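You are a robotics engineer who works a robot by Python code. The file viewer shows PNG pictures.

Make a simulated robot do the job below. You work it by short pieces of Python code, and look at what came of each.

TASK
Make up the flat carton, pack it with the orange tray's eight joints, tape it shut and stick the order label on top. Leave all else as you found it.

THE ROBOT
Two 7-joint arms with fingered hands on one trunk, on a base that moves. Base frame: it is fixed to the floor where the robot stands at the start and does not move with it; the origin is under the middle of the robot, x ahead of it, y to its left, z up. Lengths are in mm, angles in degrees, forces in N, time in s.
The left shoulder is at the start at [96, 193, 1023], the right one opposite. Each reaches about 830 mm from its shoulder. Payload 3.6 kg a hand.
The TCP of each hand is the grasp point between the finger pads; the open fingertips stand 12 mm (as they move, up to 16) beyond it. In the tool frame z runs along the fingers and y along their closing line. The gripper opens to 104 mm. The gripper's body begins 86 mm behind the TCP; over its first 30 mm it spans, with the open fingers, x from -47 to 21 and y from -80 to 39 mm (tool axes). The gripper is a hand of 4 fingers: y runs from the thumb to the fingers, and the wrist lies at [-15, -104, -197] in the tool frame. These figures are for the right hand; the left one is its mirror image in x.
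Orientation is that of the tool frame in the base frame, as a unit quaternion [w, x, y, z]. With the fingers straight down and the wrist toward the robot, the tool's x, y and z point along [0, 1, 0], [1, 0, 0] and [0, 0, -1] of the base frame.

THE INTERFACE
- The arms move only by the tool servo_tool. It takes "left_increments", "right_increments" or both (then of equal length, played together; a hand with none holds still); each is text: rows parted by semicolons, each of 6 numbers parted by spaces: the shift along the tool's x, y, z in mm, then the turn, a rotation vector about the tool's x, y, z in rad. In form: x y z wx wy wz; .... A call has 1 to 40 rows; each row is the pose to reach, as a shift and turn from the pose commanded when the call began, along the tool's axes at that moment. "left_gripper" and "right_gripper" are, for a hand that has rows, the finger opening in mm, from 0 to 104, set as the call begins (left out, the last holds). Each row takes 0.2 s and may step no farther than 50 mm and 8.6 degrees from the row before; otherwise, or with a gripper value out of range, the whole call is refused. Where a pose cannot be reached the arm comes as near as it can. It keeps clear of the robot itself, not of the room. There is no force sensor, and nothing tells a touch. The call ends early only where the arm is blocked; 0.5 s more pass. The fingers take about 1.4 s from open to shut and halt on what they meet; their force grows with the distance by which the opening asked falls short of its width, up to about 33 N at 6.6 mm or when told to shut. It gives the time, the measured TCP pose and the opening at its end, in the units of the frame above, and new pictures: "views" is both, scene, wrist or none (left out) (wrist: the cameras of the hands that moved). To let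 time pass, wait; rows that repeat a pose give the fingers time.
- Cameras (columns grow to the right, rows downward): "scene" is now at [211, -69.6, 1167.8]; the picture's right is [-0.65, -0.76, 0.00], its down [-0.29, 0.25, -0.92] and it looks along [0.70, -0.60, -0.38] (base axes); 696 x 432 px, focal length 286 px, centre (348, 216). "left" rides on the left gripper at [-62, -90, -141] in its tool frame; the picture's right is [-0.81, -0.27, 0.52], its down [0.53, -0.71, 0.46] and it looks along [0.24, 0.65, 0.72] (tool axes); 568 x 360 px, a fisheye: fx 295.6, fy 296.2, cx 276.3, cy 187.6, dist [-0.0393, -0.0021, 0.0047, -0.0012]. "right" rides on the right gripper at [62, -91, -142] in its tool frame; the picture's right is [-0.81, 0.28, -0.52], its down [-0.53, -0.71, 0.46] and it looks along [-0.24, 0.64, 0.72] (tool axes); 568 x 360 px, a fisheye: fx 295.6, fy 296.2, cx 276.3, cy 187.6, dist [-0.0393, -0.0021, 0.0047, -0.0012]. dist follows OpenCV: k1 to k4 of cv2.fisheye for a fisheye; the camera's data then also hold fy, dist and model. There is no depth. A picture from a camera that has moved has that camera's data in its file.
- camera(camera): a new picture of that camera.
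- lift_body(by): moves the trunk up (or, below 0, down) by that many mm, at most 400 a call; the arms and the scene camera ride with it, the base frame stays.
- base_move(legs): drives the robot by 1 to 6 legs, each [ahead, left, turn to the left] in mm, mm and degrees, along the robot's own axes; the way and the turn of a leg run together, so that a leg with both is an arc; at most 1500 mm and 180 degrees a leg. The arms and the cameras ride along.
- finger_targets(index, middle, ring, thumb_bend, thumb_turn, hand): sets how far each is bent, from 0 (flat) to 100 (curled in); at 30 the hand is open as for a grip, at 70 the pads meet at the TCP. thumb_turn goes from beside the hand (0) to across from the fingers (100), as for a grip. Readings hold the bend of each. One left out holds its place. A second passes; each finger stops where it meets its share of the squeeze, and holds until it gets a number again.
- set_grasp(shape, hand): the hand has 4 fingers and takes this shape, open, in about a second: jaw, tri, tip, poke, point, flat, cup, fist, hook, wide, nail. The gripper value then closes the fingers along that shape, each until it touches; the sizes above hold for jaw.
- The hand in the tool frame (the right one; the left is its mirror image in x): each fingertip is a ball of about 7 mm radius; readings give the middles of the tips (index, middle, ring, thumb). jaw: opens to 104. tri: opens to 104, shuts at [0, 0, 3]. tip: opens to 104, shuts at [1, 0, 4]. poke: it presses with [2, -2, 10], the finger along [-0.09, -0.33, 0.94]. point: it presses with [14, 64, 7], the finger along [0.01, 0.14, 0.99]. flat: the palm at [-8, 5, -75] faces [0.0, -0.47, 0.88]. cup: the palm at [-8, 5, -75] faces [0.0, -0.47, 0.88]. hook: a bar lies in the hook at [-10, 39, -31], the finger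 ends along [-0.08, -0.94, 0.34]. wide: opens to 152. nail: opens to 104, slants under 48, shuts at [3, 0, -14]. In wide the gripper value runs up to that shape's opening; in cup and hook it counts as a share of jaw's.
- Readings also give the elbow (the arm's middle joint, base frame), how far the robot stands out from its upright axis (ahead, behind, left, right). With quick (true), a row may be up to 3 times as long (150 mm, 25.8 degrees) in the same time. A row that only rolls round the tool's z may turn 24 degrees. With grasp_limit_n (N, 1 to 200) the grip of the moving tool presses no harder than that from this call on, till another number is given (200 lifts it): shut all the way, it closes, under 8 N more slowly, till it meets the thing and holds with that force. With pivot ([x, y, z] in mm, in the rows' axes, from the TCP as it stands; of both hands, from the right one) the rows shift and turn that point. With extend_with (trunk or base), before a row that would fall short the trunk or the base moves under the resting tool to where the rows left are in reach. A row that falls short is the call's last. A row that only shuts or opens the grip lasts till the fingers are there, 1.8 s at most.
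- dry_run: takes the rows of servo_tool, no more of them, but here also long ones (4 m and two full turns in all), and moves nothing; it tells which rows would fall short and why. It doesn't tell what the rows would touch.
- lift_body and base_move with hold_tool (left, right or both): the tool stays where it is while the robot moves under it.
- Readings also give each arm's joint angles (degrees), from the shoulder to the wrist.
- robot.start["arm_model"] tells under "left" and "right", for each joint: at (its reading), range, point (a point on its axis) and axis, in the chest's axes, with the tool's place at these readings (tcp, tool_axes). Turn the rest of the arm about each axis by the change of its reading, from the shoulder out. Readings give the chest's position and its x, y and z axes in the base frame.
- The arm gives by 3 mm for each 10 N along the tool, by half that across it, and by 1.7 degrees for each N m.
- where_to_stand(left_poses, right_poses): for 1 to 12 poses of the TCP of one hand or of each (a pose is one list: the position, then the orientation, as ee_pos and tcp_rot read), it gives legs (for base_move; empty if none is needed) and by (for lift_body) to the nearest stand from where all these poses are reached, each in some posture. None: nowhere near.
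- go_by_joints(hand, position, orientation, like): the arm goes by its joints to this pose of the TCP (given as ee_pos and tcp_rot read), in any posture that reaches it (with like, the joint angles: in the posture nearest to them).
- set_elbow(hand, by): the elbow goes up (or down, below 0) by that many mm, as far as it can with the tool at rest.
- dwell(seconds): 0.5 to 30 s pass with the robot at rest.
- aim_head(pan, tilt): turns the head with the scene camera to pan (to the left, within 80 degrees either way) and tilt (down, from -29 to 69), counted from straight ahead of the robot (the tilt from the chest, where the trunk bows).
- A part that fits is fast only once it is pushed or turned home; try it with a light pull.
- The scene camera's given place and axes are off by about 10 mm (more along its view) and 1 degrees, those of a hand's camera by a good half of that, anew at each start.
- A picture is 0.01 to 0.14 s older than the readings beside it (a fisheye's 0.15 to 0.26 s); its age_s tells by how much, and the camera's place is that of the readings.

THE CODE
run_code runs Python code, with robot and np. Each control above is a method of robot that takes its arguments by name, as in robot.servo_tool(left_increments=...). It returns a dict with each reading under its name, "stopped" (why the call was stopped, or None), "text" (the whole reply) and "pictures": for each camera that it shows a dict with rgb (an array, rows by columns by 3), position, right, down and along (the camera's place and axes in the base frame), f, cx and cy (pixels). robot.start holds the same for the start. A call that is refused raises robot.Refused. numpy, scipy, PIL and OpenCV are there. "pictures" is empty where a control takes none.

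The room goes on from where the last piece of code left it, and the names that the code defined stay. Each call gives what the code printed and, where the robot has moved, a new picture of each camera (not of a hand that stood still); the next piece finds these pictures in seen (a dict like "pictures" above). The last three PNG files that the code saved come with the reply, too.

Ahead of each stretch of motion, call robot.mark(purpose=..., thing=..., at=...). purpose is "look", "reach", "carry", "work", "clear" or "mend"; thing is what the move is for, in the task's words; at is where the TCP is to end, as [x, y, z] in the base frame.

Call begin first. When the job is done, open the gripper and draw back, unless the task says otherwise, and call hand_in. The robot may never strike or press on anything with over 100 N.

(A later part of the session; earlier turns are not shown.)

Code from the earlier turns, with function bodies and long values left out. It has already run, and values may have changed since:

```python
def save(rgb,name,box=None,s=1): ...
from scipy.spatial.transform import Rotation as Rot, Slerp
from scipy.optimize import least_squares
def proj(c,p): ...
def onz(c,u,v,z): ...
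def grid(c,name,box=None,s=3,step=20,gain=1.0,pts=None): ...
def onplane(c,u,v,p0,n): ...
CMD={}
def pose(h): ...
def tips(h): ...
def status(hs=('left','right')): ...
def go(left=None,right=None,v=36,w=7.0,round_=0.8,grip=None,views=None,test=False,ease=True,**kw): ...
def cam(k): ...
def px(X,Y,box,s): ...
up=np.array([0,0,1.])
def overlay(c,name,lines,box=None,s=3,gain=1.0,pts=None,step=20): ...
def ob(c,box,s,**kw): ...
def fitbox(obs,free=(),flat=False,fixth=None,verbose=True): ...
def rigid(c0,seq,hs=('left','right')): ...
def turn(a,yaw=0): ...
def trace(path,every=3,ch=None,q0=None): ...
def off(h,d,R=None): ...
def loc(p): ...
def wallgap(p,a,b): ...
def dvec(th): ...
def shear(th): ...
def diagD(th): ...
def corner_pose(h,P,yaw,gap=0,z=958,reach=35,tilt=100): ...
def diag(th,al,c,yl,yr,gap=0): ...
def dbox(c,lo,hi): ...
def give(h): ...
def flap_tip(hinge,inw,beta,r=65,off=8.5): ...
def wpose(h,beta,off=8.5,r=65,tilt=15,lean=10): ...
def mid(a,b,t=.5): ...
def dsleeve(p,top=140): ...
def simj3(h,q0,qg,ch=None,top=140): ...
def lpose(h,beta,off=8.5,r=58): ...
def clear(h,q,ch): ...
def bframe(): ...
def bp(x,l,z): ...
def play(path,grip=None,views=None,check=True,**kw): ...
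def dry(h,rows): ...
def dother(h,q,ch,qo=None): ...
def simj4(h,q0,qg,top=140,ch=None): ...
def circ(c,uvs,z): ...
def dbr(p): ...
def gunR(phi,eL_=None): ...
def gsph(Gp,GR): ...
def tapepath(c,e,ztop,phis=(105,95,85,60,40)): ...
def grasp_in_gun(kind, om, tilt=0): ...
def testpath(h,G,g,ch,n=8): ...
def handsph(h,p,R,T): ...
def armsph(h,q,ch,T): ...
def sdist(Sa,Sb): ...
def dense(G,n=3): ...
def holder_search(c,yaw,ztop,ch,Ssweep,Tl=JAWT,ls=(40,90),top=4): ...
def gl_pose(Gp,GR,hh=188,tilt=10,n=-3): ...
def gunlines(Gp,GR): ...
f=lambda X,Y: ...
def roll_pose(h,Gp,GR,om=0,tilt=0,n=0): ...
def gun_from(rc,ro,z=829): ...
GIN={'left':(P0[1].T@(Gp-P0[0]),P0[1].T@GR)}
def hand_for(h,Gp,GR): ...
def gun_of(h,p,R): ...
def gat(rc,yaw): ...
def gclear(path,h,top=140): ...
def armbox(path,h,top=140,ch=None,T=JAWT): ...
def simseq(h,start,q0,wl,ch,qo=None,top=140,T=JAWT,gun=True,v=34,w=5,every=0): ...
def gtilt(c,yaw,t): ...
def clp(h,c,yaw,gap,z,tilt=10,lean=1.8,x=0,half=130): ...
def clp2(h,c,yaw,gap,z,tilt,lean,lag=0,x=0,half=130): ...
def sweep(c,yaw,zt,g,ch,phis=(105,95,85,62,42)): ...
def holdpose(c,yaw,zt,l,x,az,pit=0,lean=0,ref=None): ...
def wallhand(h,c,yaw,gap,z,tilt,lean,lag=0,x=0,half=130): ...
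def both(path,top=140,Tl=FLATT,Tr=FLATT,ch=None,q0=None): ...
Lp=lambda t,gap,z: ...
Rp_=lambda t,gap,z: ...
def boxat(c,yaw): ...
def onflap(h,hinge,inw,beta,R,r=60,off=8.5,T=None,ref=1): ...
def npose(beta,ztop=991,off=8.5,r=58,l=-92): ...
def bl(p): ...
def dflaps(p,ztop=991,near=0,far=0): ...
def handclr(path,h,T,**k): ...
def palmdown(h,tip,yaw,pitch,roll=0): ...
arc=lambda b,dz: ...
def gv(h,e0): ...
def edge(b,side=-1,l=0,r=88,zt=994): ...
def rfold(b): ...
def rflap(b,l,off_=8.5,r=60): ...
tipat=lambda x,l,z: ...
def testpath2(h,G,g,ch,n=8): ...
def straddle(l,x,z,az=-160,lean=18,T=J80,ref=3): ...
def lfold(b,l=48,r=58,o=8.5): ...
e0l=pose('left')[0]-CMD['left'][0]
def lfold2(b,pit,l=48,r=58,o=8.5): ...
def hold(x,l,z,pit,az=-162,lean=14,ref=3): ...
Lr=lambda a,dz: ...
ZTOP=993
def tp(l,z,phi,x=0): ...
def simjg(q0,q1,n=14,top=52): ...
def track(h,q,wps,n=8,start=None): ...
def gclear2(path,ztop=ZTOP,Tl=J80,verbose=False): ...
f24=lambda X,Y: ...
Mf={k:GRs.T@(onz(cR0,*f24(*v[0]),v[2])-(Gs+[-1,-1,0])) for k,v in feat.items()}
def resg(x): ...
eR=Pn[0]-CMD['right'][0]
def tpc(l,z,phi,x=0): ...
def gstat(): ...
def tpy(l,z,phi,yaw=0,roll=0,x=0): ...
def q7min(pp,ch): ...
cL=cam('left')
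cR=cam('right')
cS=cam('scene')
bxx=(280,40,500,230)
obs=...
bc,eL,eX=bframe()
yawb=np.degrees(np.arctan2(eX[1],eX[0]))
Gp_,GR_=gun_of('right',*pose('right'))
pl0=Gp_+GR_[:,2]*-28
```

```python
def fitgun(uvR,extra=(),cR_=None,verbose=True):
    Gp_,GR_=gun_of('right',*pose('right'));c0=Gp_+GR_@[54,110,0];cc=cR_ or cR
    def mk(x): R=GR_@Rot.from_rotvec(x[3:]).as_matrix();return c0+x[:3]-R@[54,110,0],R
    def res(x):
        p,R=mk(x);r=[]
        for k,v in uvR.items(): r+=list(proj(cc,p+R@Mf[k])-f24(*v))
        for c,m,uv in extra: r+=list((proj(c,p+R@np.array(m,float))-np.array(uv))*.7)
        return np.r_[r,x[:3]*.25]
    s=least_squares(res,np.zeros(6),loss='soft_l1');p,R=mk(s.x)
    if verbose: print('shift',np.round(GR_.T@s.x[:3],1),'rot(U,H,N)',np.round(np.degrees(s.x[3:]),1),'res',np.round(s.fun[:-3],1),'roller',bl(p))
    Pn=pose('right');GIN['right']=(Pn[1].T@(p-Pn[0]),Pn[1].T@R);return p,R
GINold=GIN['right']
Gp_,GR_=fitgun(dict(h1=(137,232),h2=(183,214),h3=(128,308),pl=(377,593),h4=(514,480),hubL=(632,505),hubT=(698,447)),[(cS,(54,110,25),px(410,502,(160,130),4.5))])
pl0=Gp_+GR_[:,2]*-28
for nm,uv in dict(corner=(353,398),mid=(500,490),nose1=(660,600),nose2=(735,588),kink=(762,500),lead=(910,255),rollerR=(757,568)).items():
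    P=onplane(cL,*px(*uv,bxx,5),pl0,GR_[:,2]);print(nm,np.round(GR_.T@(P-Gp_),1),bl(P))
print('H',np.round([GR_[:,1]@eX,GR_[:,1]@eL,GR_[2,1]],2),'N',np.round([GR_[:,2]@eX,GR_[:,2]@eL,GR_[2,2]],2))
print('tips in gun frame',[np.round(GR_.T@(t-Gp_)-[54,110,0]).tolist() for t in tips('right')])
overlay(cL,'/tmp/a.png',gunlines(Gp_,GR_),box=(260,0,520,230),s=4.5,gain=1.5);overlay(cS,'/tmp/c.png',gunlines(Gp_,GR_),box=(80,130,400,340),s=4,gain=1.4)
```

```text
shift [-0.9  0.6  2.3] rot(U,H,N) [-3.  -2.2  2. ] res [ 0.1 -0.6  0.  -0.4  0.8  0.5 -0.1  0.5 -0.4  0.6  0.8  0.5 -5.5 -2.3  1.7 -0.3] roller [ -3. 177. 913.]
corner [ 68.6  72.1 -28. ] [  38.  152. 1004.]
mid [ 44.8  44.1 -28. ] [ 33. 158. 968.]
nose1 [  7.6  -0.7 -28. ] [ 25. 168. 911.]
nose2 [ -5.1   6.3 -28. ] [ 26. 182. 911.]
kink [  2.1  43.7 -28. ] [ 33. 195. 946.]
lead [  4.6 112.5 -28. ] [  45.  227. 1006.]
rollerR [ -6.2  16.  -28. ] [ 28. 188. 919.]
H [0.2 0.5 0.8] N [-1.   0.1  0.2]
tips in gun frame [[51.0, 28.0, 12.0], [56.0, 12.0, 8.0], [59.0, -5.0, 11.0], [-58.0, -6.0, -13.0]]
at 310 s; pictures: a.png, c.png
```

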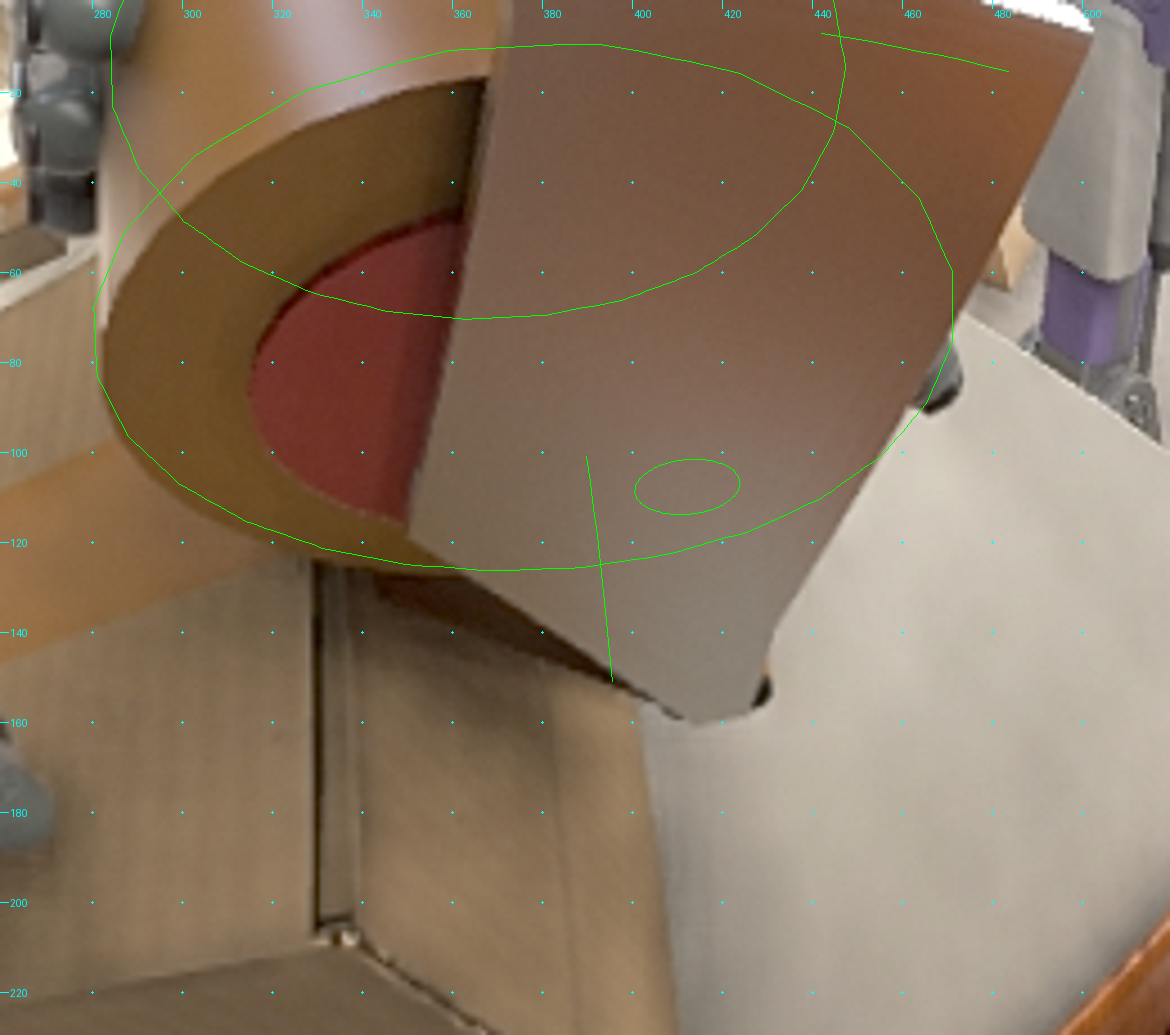

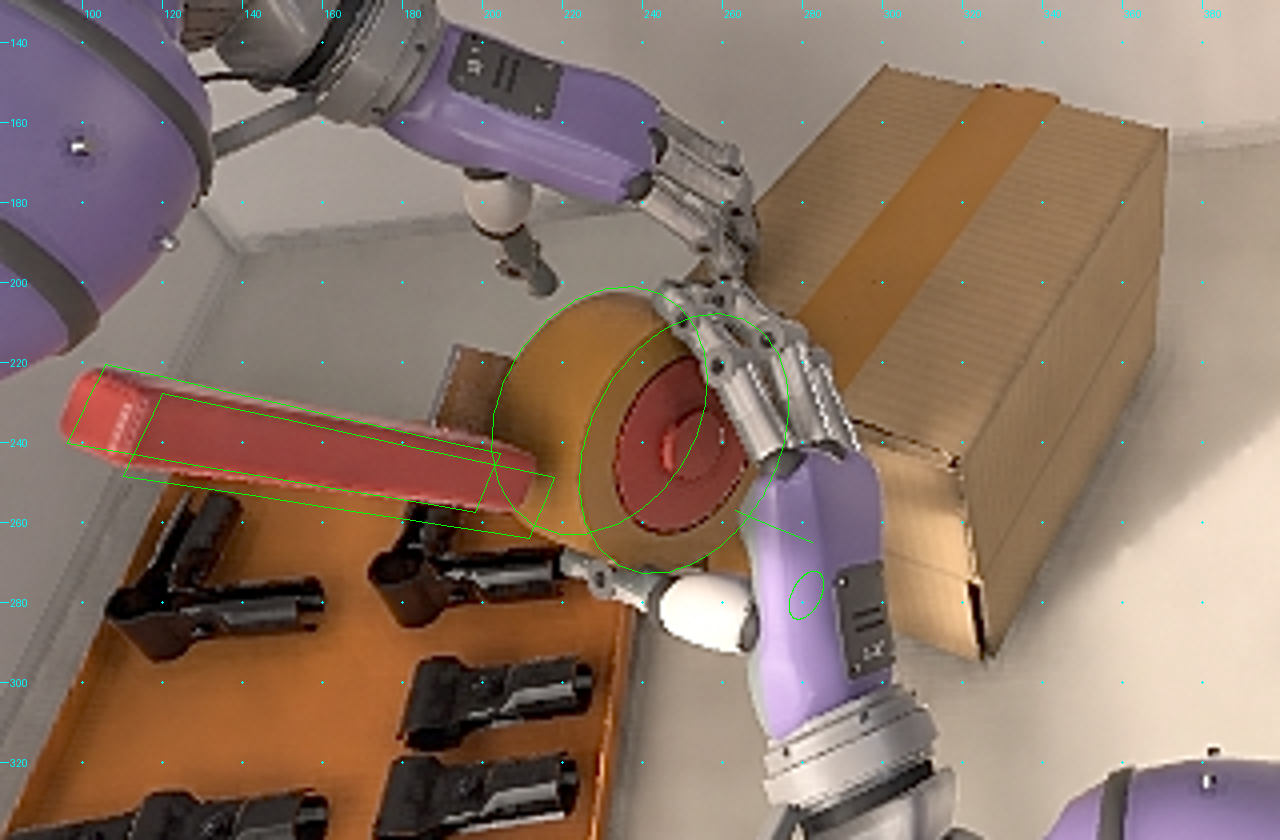

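```python
eR=eR+eX*0.8-eL*1.2-up*3.6
robot.mark(purpose='mend',thing='tape on the carton bottom',at=[float(x) for x in tp(143,ZTOP-48,60)[0]])
wr=[tpy(158,ZTOP-50,48,0,5),tpy(149,ZTOP-18,42,0,3),tpy(139,ZTOP-16,42,0,3)]
path=go(right=wr,v=[14,12,5],w=5,round_=.3,test=True);print(gclear2(path))
play(path);Gp_,GR_=gstat();print(gv('left',e0l))
cL=cam('left');overlay(cL,'/tmp/a.png',gunlines(Gp_,GR_),box=(280,40,460,220),s=6,gain=1.7)
```

```text
pred right 10 rows err 0.3 marg 2 q [  50.   20.  -88.   93. -104.  -69.  169.] {}
dry: every row is in reach
right fingertips at the last pose, as now bent (base frame): [[547.0, 31.0, 1148.0], [562.0, 25.0, 1141.0], [572.0, 14.0, 1132.0], [518.0, 74.0, 1043.0]]
{'gbox': (-3, 8), 'gcard': (494, 1), 'gtab': (96, 0), 'gwall': (373, 9), 'gleft': (25, 0), 'aleft': (57, 0), 'abox': (43, 0)}
roller [  0.4 138.4 976.1] phi 41.6 ('give x,l,z', array([ 0. ,  0.2, -1.3]), 'rot', array([-0.4, -0.2,  0.1])) q [  51.   20.  -89.   92. -103.  -69.  169.] w 100.4
('give x,l,z', array([ 0.4, -0.4,  3.7]), 'rot', array([-0.5,  0.6, -0.1]))
at 313 s; pictures: scene, right, a.png
```

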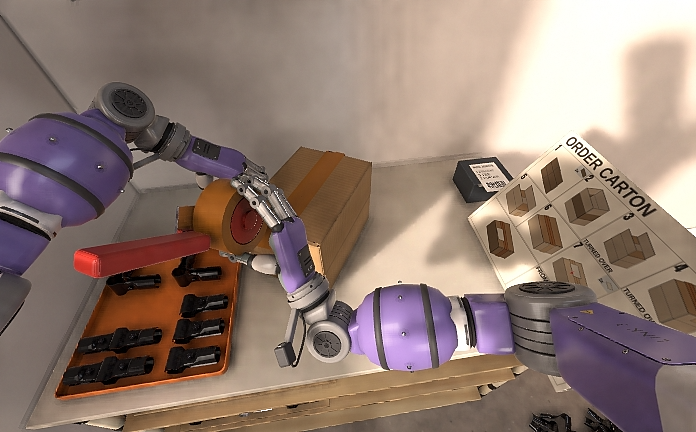

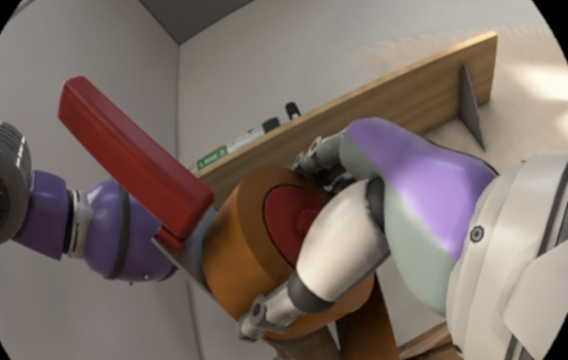

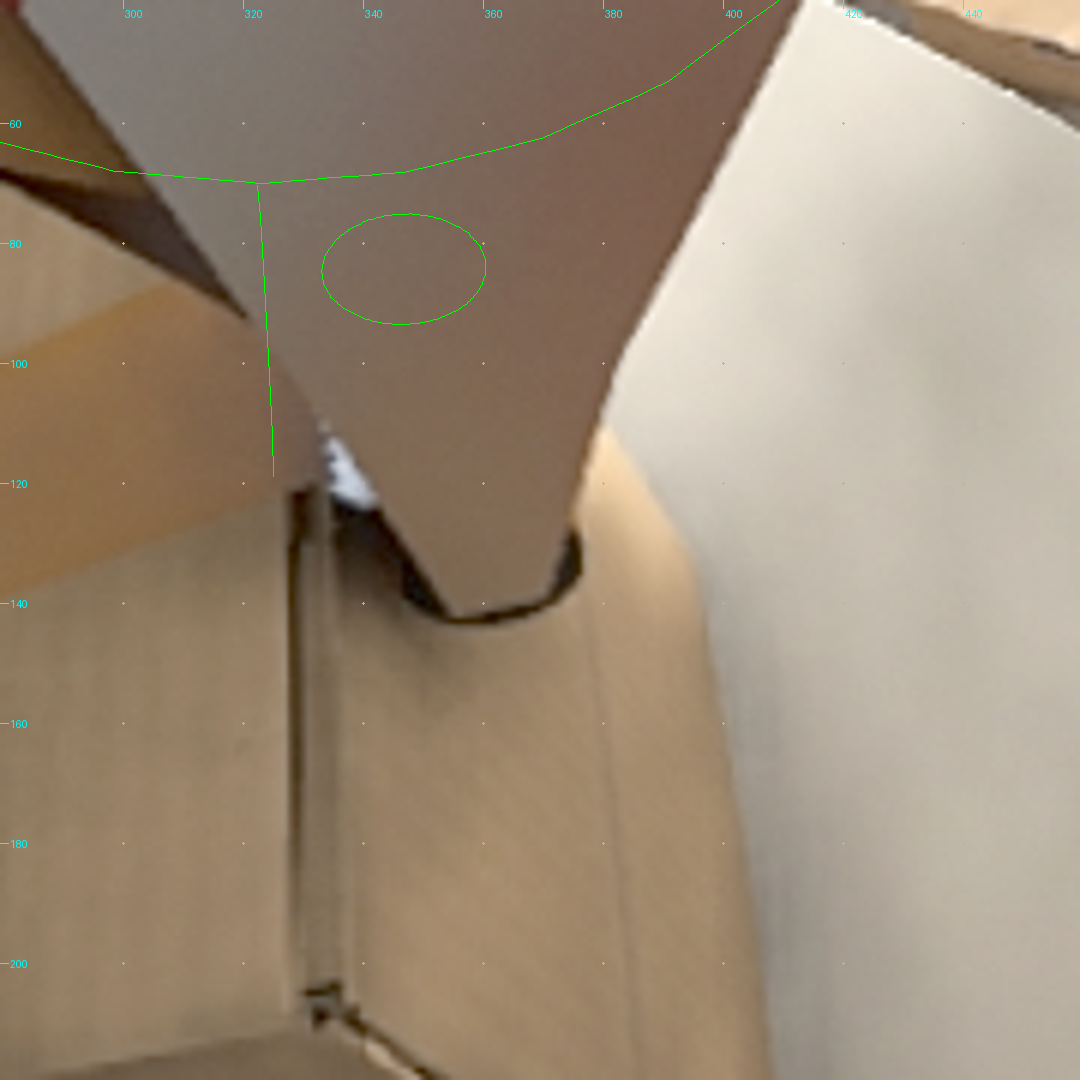

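```python
print('roller far end',bl(onplane(cL,361.3,132.3,bp(26,0,0),eX)),'wall edge',bl(onz(cL,335.5,150,990)))
cR=cam('right');grid(cR,'/tmp/b.png',s=2.4,gain=1.5)
```

```text
roller far end [ 26. 145. 972.] wall edge [ 48. 132. 990.]
at 313 s; pictures: b.png
```

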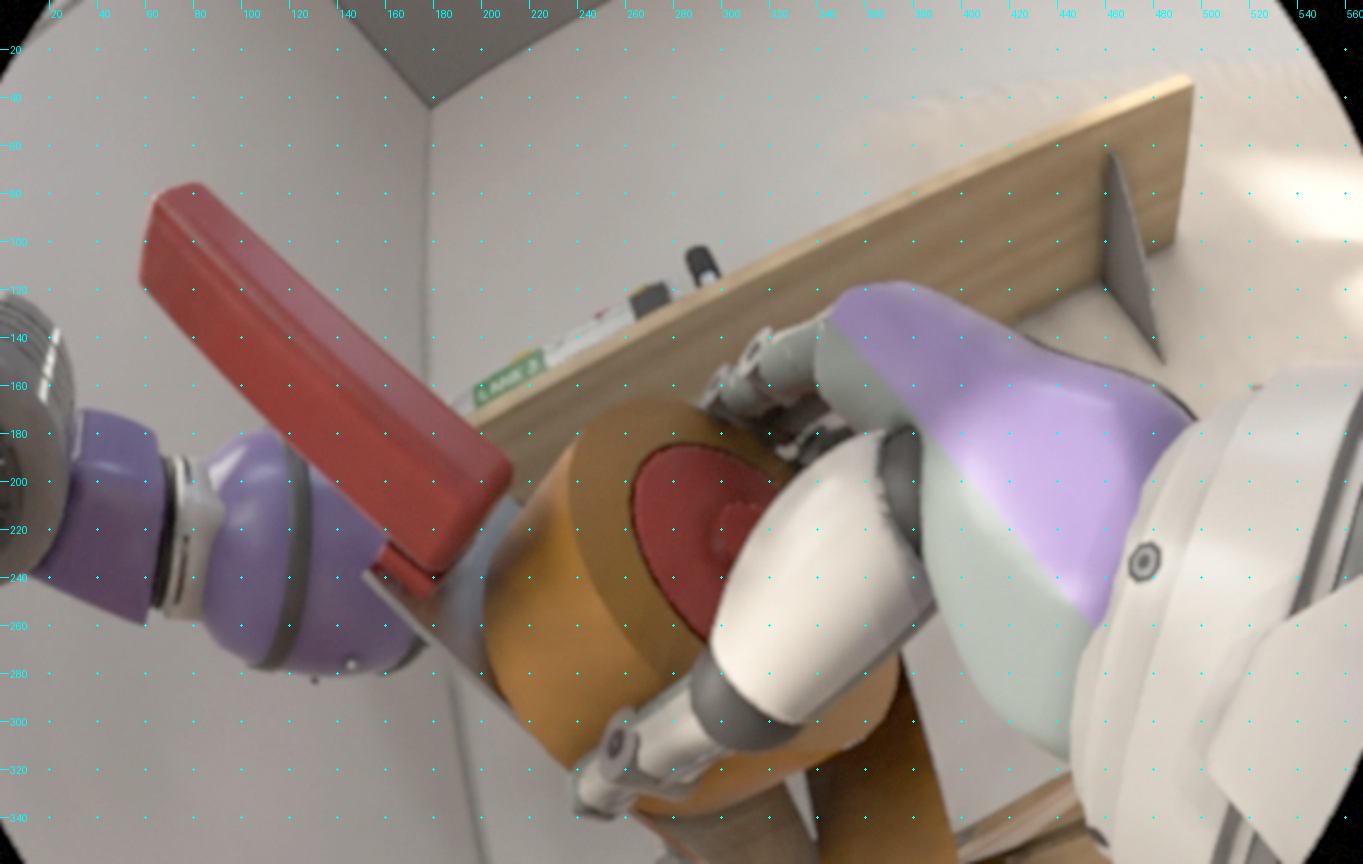

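```python
Gp_,GR_=fitgun(dict(h1=(155,200),h2=(200,183),h3=(139,281),pl=(365,574),h4=(514,468),hubL=(633,503),hubT=(692,445)),[(cL,(0,0,-26),(361.3,132.3))])
print('H',np.round([GR_[:,1]@eX,GR_[:,1]@eL,GR_[2,1]],2),'N',np.round([GR_[:,2]@eX,GR_[:,2]@eL,GR_[2,2]],2))
eR=pose('right')[0]-CMD['right'][0]
lp=off('left',-up*2)
go(left=[lp],right=[tpy(138.5,ZTOP-19,42,0,3,x=1)],v=4);gstat();print(gv('left',e0l))
go(right=[tpy(138.5,ZTOP-48,43,0,3,x=1)],v=6);Gp_,GR_=gstat();print(gv('left',e0l))
cL=cam('left');overlay(cL,'/tmp/a.png',gunlines(Gp_,GR_),box=(280,40,460,220),s=6,gain=1.7)
```

```text
shift [-2.4  1.4 -0.9] rot(U,H,N) [ 1.7  1.8 -2.6] res [-0.6 -0.4  0.   1.3  0.4 -0.7  1.6  1.5 -0.   0.3  0.6 -1.5 -1.6 -1.5  2.2  1.5] roller [  3. 146. 973.]
H [0.  0.7 0.7] N [-1.  -0.   0.1]
roller [  2.1 141.7 974.3] phi 42.2 ('give x,l,z', array([0.7, 2.7, 0.5]), 'rot', array([ 0.2, -0.3, -0.2])) q [  51.   19.  -88.   91. -104.  -70.  167.] w 100.4
('give x,l,z', array([ 0.6, -0.5,  5.8]), 'rot', array([-0.8,  0.7,  0.1]))
roller [  2.5 142.8 945.3] phi 43.6 ('give x,l,z', array([1.1, 3.1, 0.9]), 'rot', array([ 0.6, -0.3, -0.1])) q [  49.   17.  -89.   85. -106.  -73.  171.] w 100.4
('give x,l,z', array([-0.6, -2. ,  7.2]), 'rot', array([-0.7,  0.8,  0.2]))
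at 316 s; pictures: scene, right, a.png
```

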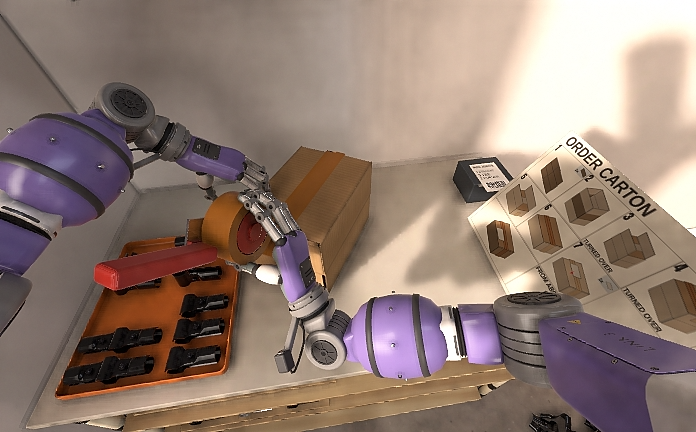

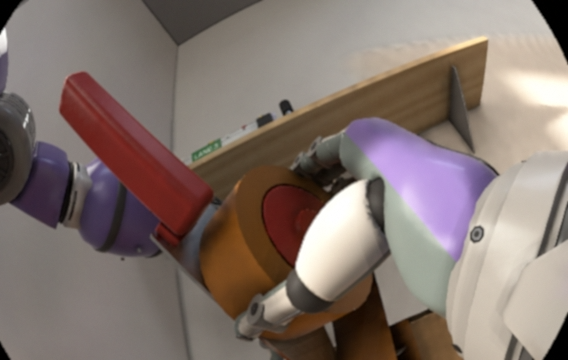

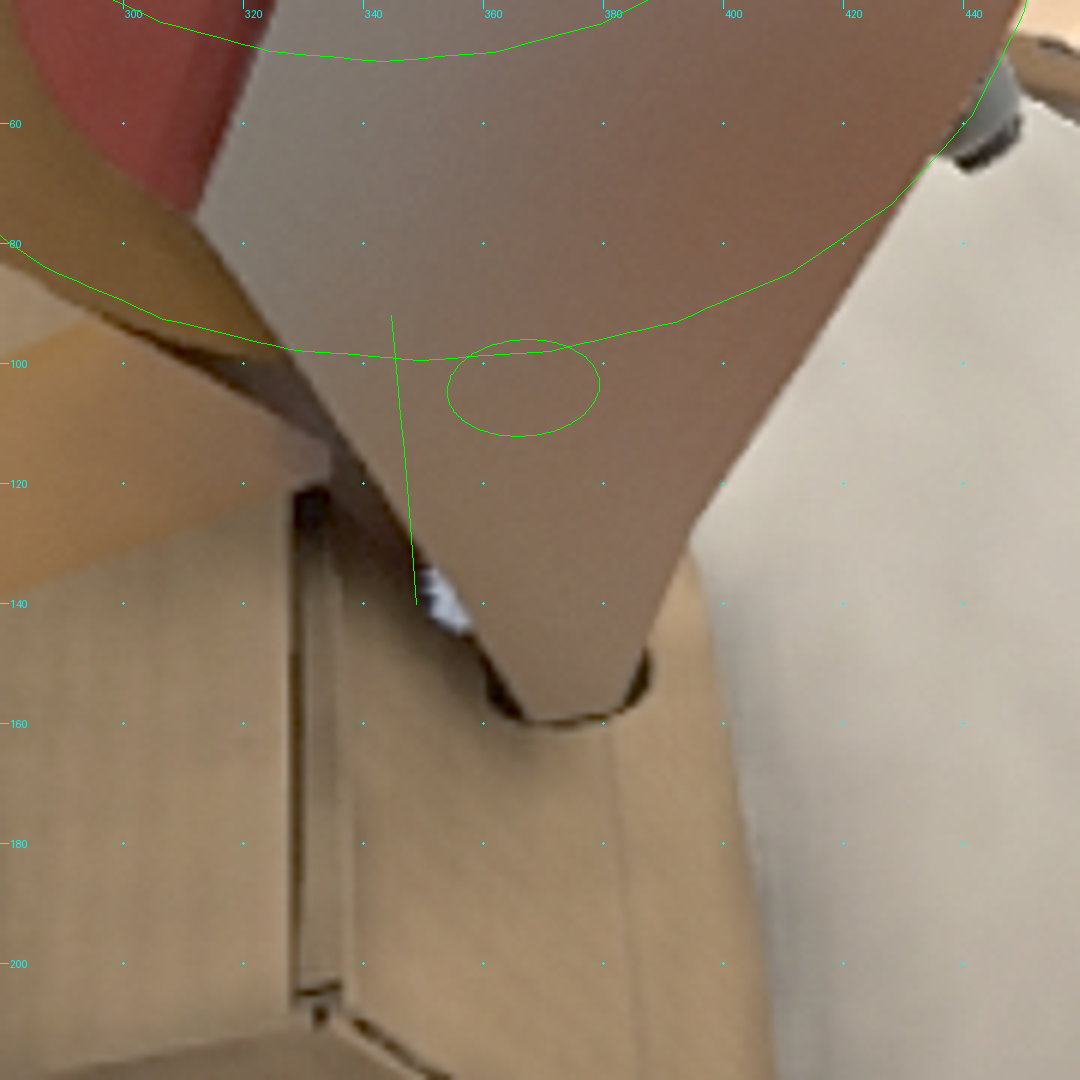

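```python
robot.mark(purpose='work',thing='tape on the carton bottom',at=[float(x) for x in tp(146,ZTOP-54,61)[0]])
wr=[tpy(139,ZTOP-48,53,0,7,x=1),tpy(142,ZTOP-50,60,0,8.5,x=1),tpy(142.5,ZTOP-56,61,0,8.5,x=1)]
go(right=wr,v=4,w=3.5,round_=.15);Gp_,GR_=gstat();print(gv('left',e0l))
cL=cam('left');overlay(cL,'/tmp/a.png',gunlines(Gp_,GR_),box=(280,40,460,220),s=6,gain=1.7)
cR=cam('right');grid(cR,'/tmp/b.png',box=(280,220,480,360),s=6,gain=1.7)
```

```text
roller [  2.1 148.4 941.1] phi 61.2 ('give x,l,z', array([0.3, 5. , 4.3]), 'rot', array([ 0.5, -0.4,  0.5])) q [ 47.  18. -82.  94. -88. -64. 167.] w 100.6
('give x,l,z', array([-0.7, -2. ,  7.3]), 'rot', array([-0.7,  1. ,  0.7]))
at 319 s; pictures: scene, right, a.png, b.png
```

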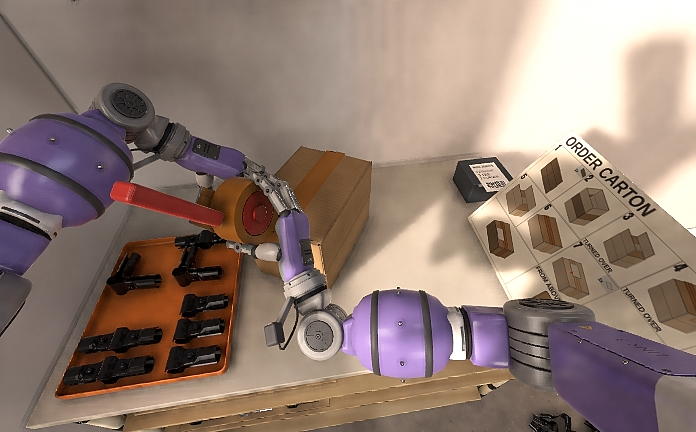

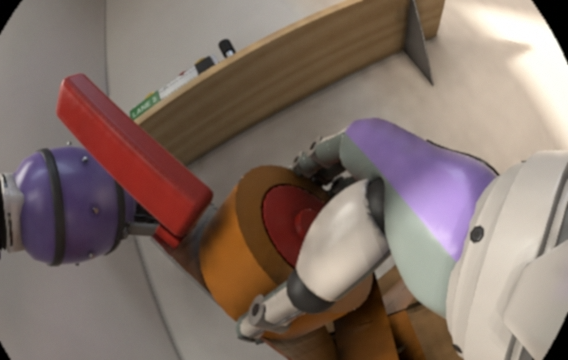

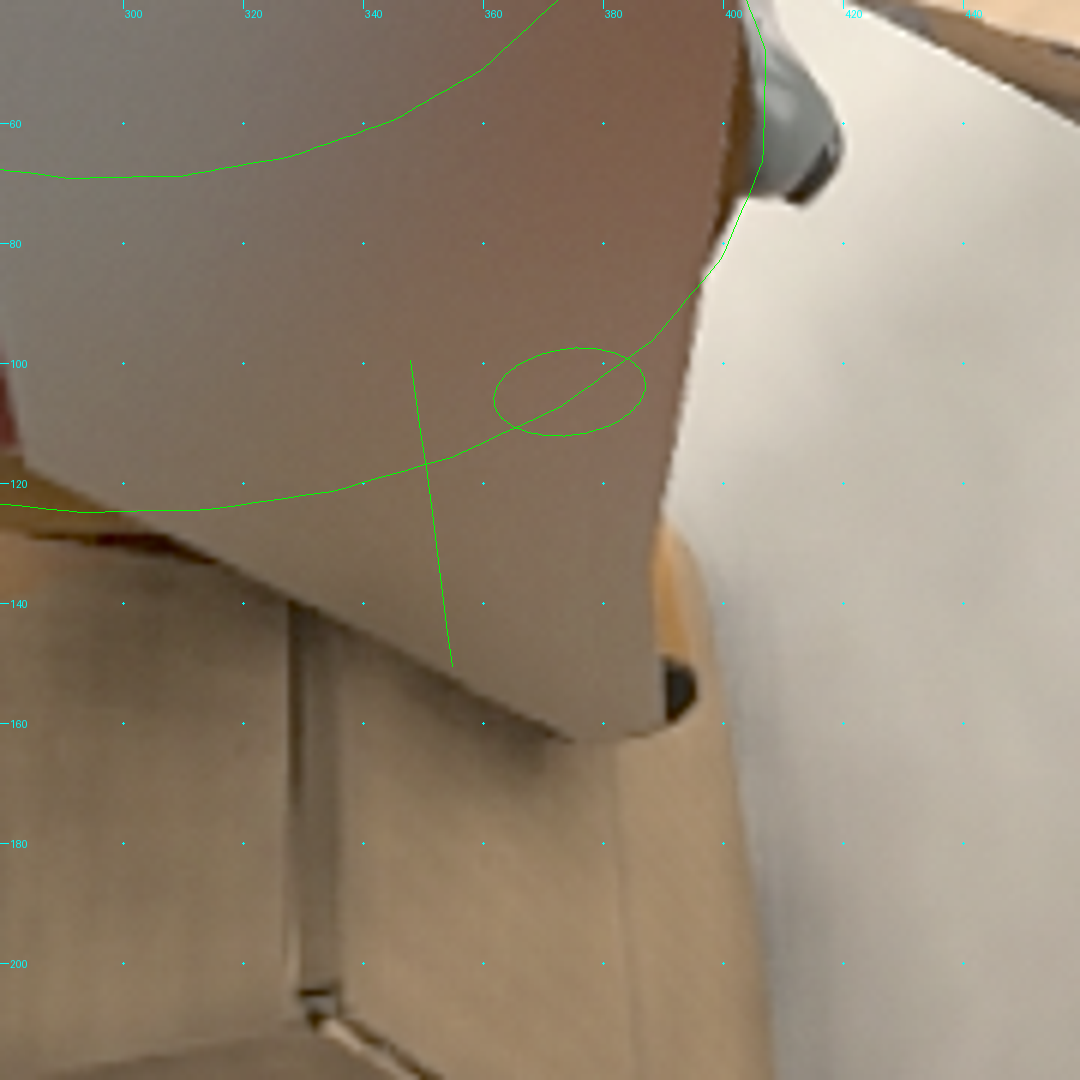

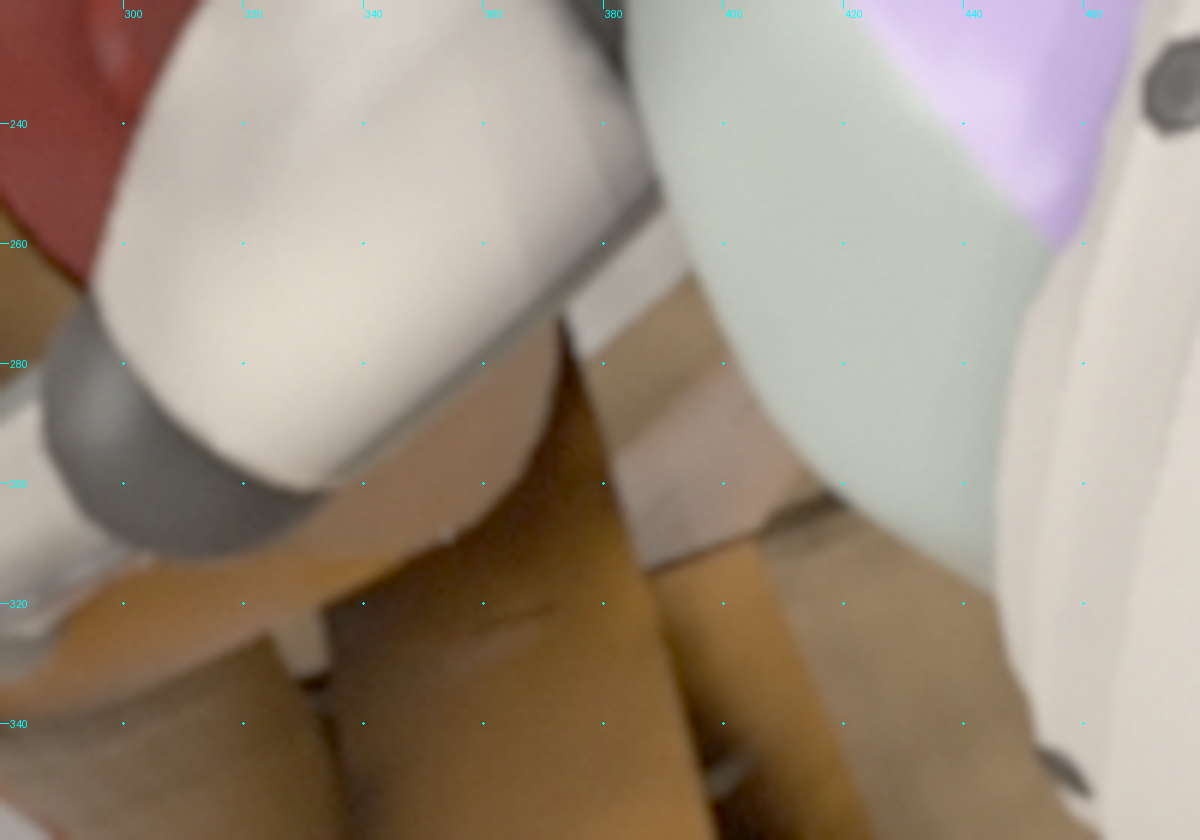

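```python
status()
```

```text
save (rgb, name, box=None, s=1)
ray (c, u, v)
proj (c, p)
onz (c, u, v, z)
tri (*obs)
grid (c, name, box=None, s=3, step=20, gain=1.0, pts=None)
quat2R (q)
corr (c, x)
bundle (verbose=True)
C (c, k)
tipsw (r, h)
fk (h, q)
chest (r)
onplane (c, u, v, p0, n)
nrm (v)
RX (a)
RY (a)
RZ (a)
R2q (R)
Ryz (y, z)
Rfn (f, n)
mir (h, p)
chest_model (bx, by, hd, lift)
armpts (h, q, ch)
jac (h, q)
ik (h, pos, R, ch, q0, it=60, marg=4)
iks (h, pos, R, ch, n=25)
margin (h, q)
dcard (p)
spheres (h, p, R, sh, el, wr)
clear (h, q, ch)
flatpose (h, tip, f, n)
family (h, p, R, ch, q, step=6, n=60)
minclear (h, q, ch)
bestpost (h, p, R, ch, n=10, k=4, wm=1.5, cap=70)
show (h, q, ch)
upd (r, keep=False)
pose (h)
Q (h)
CH ()
tips (h)
status (hs=('left', 'right'))
gbj (h, p, R, like=None)
mkpath (wps, v=36, w=7.0, round_=0.8, ease=True)
rowtxt (h, rows)
predict (path, ch=None, q0=None, verbose=True)
play (path, grip=None, views=None, check=True, **kw)
go (left=None, right=None, v=36, w=7.0, round_=0.8, grip=None, views=None, test=False, ease=True, **kw)
grip (h, g, n=1, **kw)
shape (h, s)
head (p, t)
cam (k)
fitrigid (model, obs, p0, R0)
fitcard (c, uvs, p0, R0)
px (X, Y, box, s)
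uncorr (c, k)
fp (h, tip, tilt, lean, yaw=-1.9)
simj (h, qg)
simj2 (h, q0, qg, ch=None)
arcR (th, rad=176, D=-196)
bcorn (th)
bpt (name, th, fl=None)
bw (name, B=None)
fitbox (obs, free=(), flat=False, fixth=None, verbose=True)
boxlines (B=None)
overlay (c, name, lines, box=None, s=3, gain=1.0, pts=None, step=20)
ob (c, box, s, **kw)
load (n, k)
montage (items, name, s=5, gain=1.6)
cl (h, gap, z, x=790, tilt=10, lean=-3)
rigid (c0, seq, hs=('left', 'right'))
turn (a, yaw=0)
trace (path, every=3, ch=None, q0=None)
off (h, d, R=None)
loc (p)
wallgap (p, a, b)
dvec (th)
shear (th)
diagD (th)
corner_pose (h, P, yaw, gap=0, z=958, reach=35, tilt=100)
diag (th, al, c, yl, yr, gap=0)
dbox (c, lo, hi)
give (h)
flap_tip (hinge, inw, beta, r=65, off=8.5)
wpose (h, beta, off=8.5, r=65, tilt=15, lean=10)
mid (a, b, t=0.5)
dsleeve (p, top=140)
simj3 (h, q0, qg, ch=None, top=140)
onflap (h, hinge, inw, beta, R, r=60, off=8.5, T=None, ref=1)
lpose (h, beta, off=8.5, r=58)
bframe ()
bp (x, l, z)
npose (beta, ztop=991, off=8.5, r=58, l=-92)
dry (h, rows)
dother (h, q, ch, qo=None)
simj4 (h, q0, qg, top=140, ch=None)
circ (c, uvs, z)
dbr (p)
gunR (phi, eL_=None)
gsph (Gp, GR)
tapepath (c, e, ztop, phis=(105, 95, 85, 60, 40))
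grasp_in_gun (kind, om, tilt=0)
testpath (h, G, g, ch, n=8)
handsph (h, p, R, T)
armsph (h, q, ch, T)
sdist (Sa, Sb)
dense (G, n=3)
holder_search (c, yaw, ztop, ch, Ssweep, Tl=array([[  5.5,  58.8,   3.2],
       [-10.8,  59.6,   3.1],
       [-26.9,  59. ,   0.5],
       [ -0.5, -58.7,   1.8]]), ls=(40, 90), top=4)
gl_pose (Gp, GR, hh=188, tilt=10, n=-3)
gunlines (Gp, GR)
roll_pose (h, Gp, GR, om=0, tilt=0, n=0)
gun_from (rc, ro, z=829)
hand_for (h, Gp, GR)
gun_of (h, p, R)
gat (rc, yaw)
gclear (path, h, top=140)
armbox (path, h, top=140, ch=None, T=array([[  5.5,  58.8,   3.2],
       [-10.8,  59.6,   3.1],
       [-26.9,  59. ,   0.5],
       [ -0.5, -58.7,   1.8]]))
simseq (h, start, q0, wl, ch, qo=None, top=140, T=array([[  5.5,  58.8,   3.2],
       [-10.8,  59.6,   3.1],
       [-26.9,  59. ,   0.5],
       [ -0.5, -58.7,   1.8]]), gun=True, v=34, w=5, every=0)
gtilt (c, yaw, t)
clp (h, c, yaw, gap, z, tilt=10, lean=1.8, x=0, half=130)
clp2 (h, c, yaw, gap, z, tilt, lean, lag=0, x=0, half=130)
sweep (c, yaw, zt, g, ch, phis=(105, 95, 85, 62, 42))
holdpose (c, yaw, zt, l, x, az, pit=0, lean=0, ref=None)
wallhand (h, c, yaw, gap, z, tilt, lean, lag=0, x=0, half=130)
Lp (t, gap, z)
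Rp_ (t, gap, z)
both (path, top=140, Tl=array([[ 12.2,  95.6, -25.2],
       [ -9.6, 106.4, -18.7],
       [-32. ,  97.2, -24.2],
       [ 40.9,  57.1, -46.8]]), Tr=array([[ 12.2,  95.6, -25.2],
       [ -9.6, 106.4, -18.7],
       [-32. ,  97.2, -24.2],
       [ 40.9,  57.1, -46.8]]), ch=None, q0=None)
boxat (c, yaw)
bl (p)
dflaps (p, ztop=991, near=0, far=0)
handclr (path, h, T, **k)
palmdown (h, tip, yaw, pitch, roll=0)
arc (b, dz)
gv (h, e0)
edge (b, side=-1, l=0, r=88, zt=994)
rfold (b)
straddle (l, x, z, az=-160, lean=18, T=array([[  5.5,  47. ,   5. ],
       [-10.8,  47.5,   5. ],
       [-26.9,  47. ,   2. ],
       [ -0.5, -47. ,   4. ]]), ref=3)
rflap (b, l, off_=8.5, r=60)
tipat (x, l, z)
testpath2 (h, G, g, ch, n=8)
lfold (b, l=48, r=58, o=8.5)
lfold2 (b, pit, l=48, r=58, o=8.5)
hold (x, l, z, pit, az=-162, lean=14, ref=3)
Lr (a, dz)
tp (l, z, phi, x=0)
simjg (q0, q1, n=14, top=52)
track (h, q, wps, n=8, start=None)
gclear2 (path, ztop=993, Tl=array([[  5.5,  47. ,   5. ],
       [-10.8,  47.5,   5. ],
       [-26.9,  47. ,   2. ],
       [ -0.5, -47. ,   4. ]]), verbose=False)
f24 (X, Y)
resg (x)
tpc (l, z, phi, x=0)
gstat ()
q7min (pp, ch)
fitgun (uvR, extra=(), cR_=None, verbose=True)
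left tcp [ 675.1   76.4 1005.6] err [ 2.  -1.3  9.3] rot [-1.2 -0.   0.7] q [ 76.  30. -52.  60.  93. -81. -80.] el [392.7, 264.8, 1178.5] w 79.7 {}
right tcp [ 570.6   42.5 1068.4] err [-0.9  3.3  5.1] rot [0.5 0.2 0.5] q [ 47.  18. -82.  94. -88. -64. 167.] el [304.8, -327.9, 1036.3] w 100.6 {}
t 318.6 base [105.5, -65.5, 0.1] chest [111.3, -63.6, 1293.1]
at 319 s; pictures: none, as the robot has not moved
```

```python
cS=cam('scene');cL=cam('left');cR=cam('right')
save(cS['rgb'],'s.png',None,2);save(cL['rgb'],'l.png',None,2);save(cR['rgb'],'r.png',None,2)
```

```text
at 319 s; pictures: s.png, l.png, r.png
```

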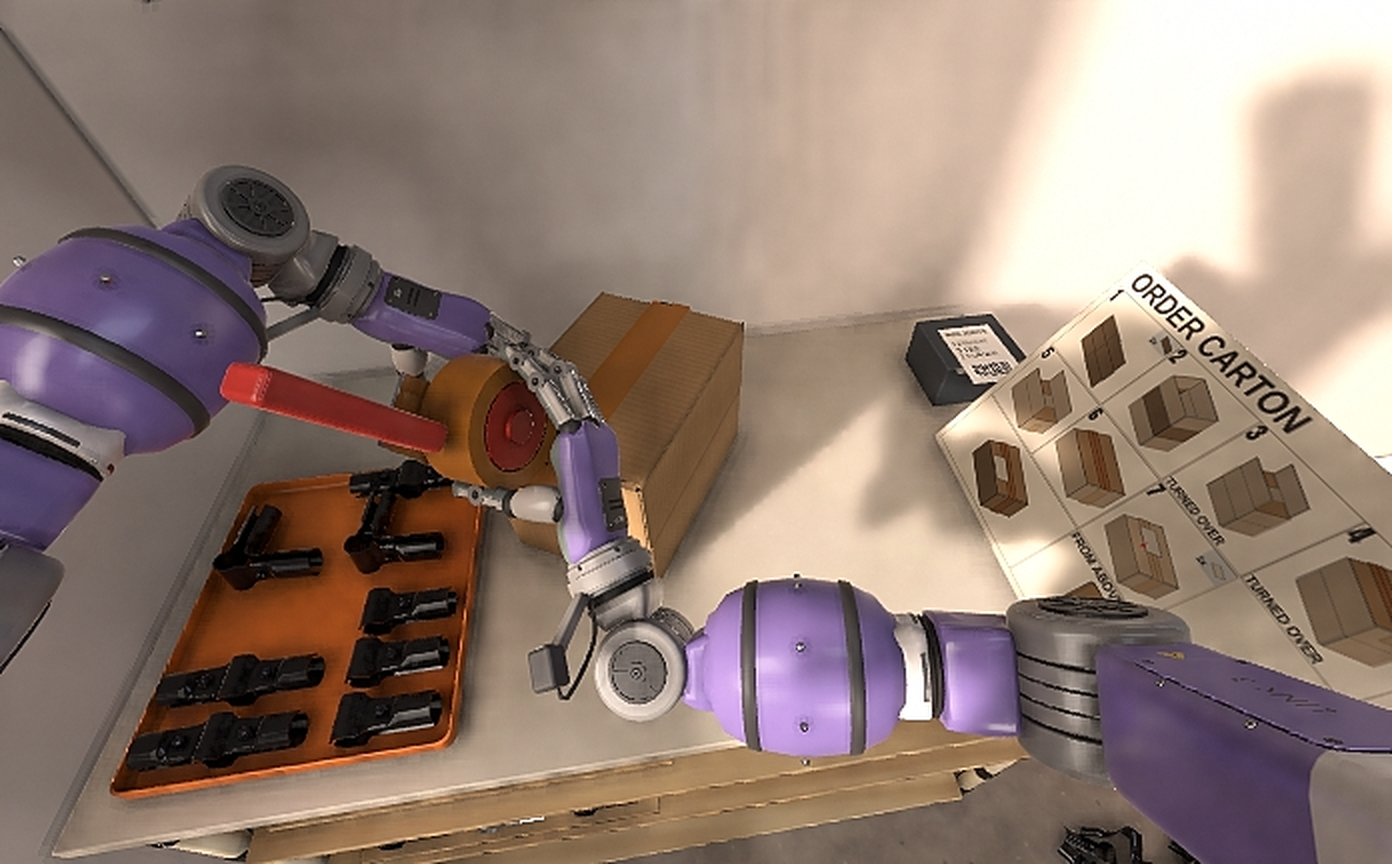

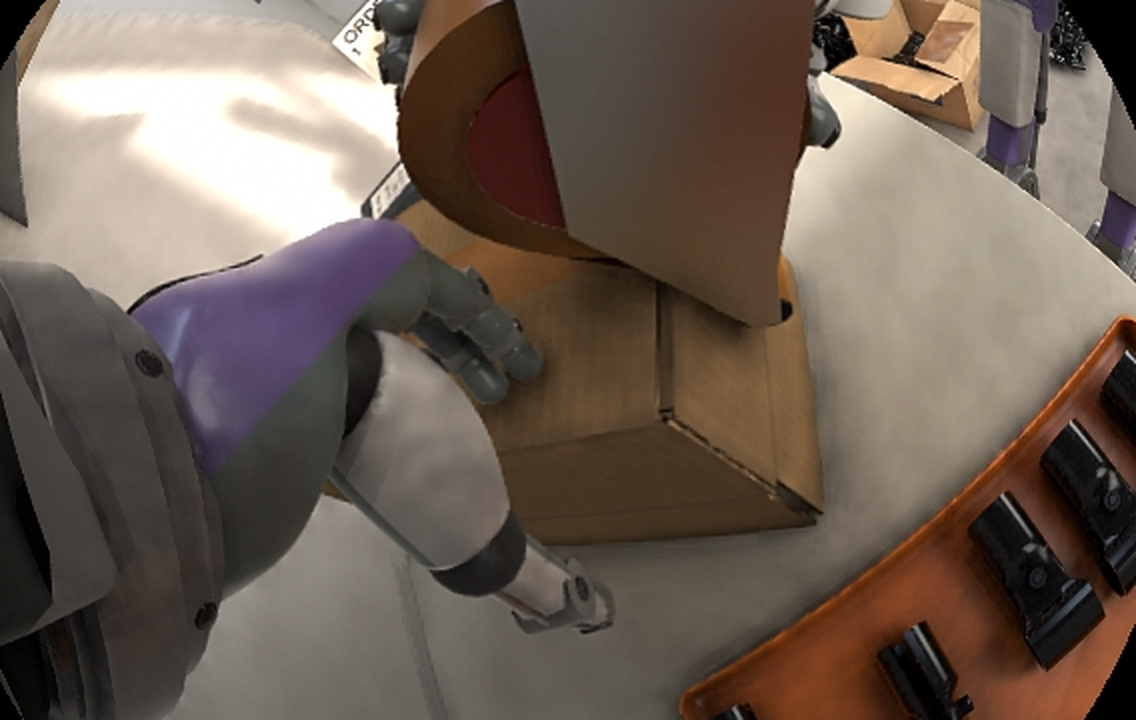

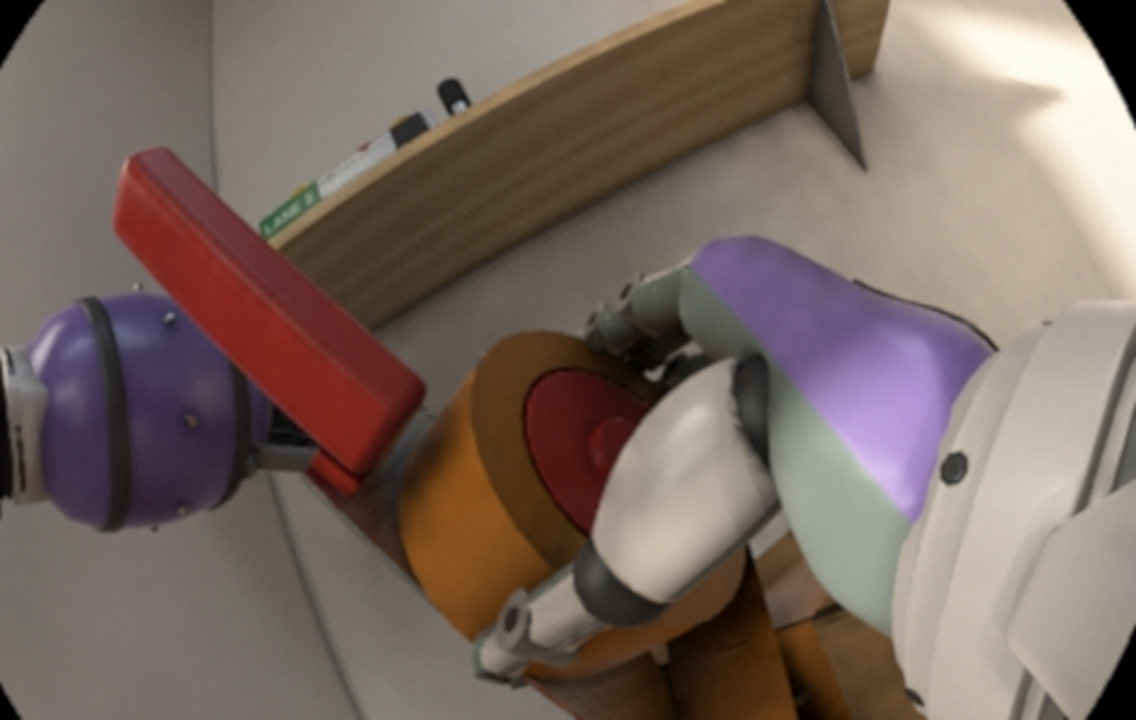

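```python
robot.mark(purpose='clear',thing='tape gun',at=[float(v) for v in tpy(170,ZTOP-50,61,0,8.5,x=1)[0]])
gstat()
pp=go(right=[tpy(172,ZTOP-50,61,0,8.5,x=1)],v=10,test=True)
print(gclear2(pp))
play(pp);gstat();status()
cL=cam('left');cR=cam('right')
grid(cL,'l.png',(250,60,480,260),5,gain=1.6);grid(cR,'r.png',(200,180,480,360),4,gain=1.6)
```

```text
roller [  2.1 148.4 941.1] phi 61.2 ('give x,l,z', array([0.3, 5. , 4.3]), 'rot', array([ 0.5, -0.4,  0.5])) q [ 47.  18. -82.  94. -88. -64. 167.] w 100.6
pred right 6 rows err 0.1 marg 5 q [ 45.  17. -83.  96. -89. -66. 163.] {}
dry: every row is in reach
right fingertips at the last pose, as now bent (base frame): [[576.0, 30.0, 1118.0], [588.0, 26.0, 1107.0], [593.0, 16.0, 1093.0], [521.0, 87.0, 1032.0]]
{'gbox': (-10, 0), 'gcard': (488, 0), 'gtab': (120, 0), 'gwall': (348, 0), 'gleft': (19, 0), 'aleft': (42, 0), 'abox': (25, 0)}
roller [  1.2 169.4 945.7] phi 60.1 ('give x,l,z', array([-0.1, -1.1,  2.6]), 'rot', array([-0.7, -0.2, -0. ])) q [ 46.  17. -84.  96. -88. -66. 163.] w 100.5
left tcp [ 675.1   76.1 1005.4] err [ 2.  -1.6  9.1] rot [-1.2  0.1  0.4] q [ 76.  30. -52.  60.  93. -81. -80.] el [392.7, 264.8, 1178.5] w 79.1 {}
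right tcp [ 551.    55.3 1072.7] err [ 3.9 -0.5  3.4] rot [-0.2 -0.7 -0. ] q [ 46.  17. -84.  96. -88. -66. 163.] el [303.5, -318.1, 1031.2] w 100.5 {}
t 320.3 base [105.5, -65.5, 0.1] chest [112.9, -63.0, 1293.1]
at 320 s; pictures: scene, right, l.png, r.png
```

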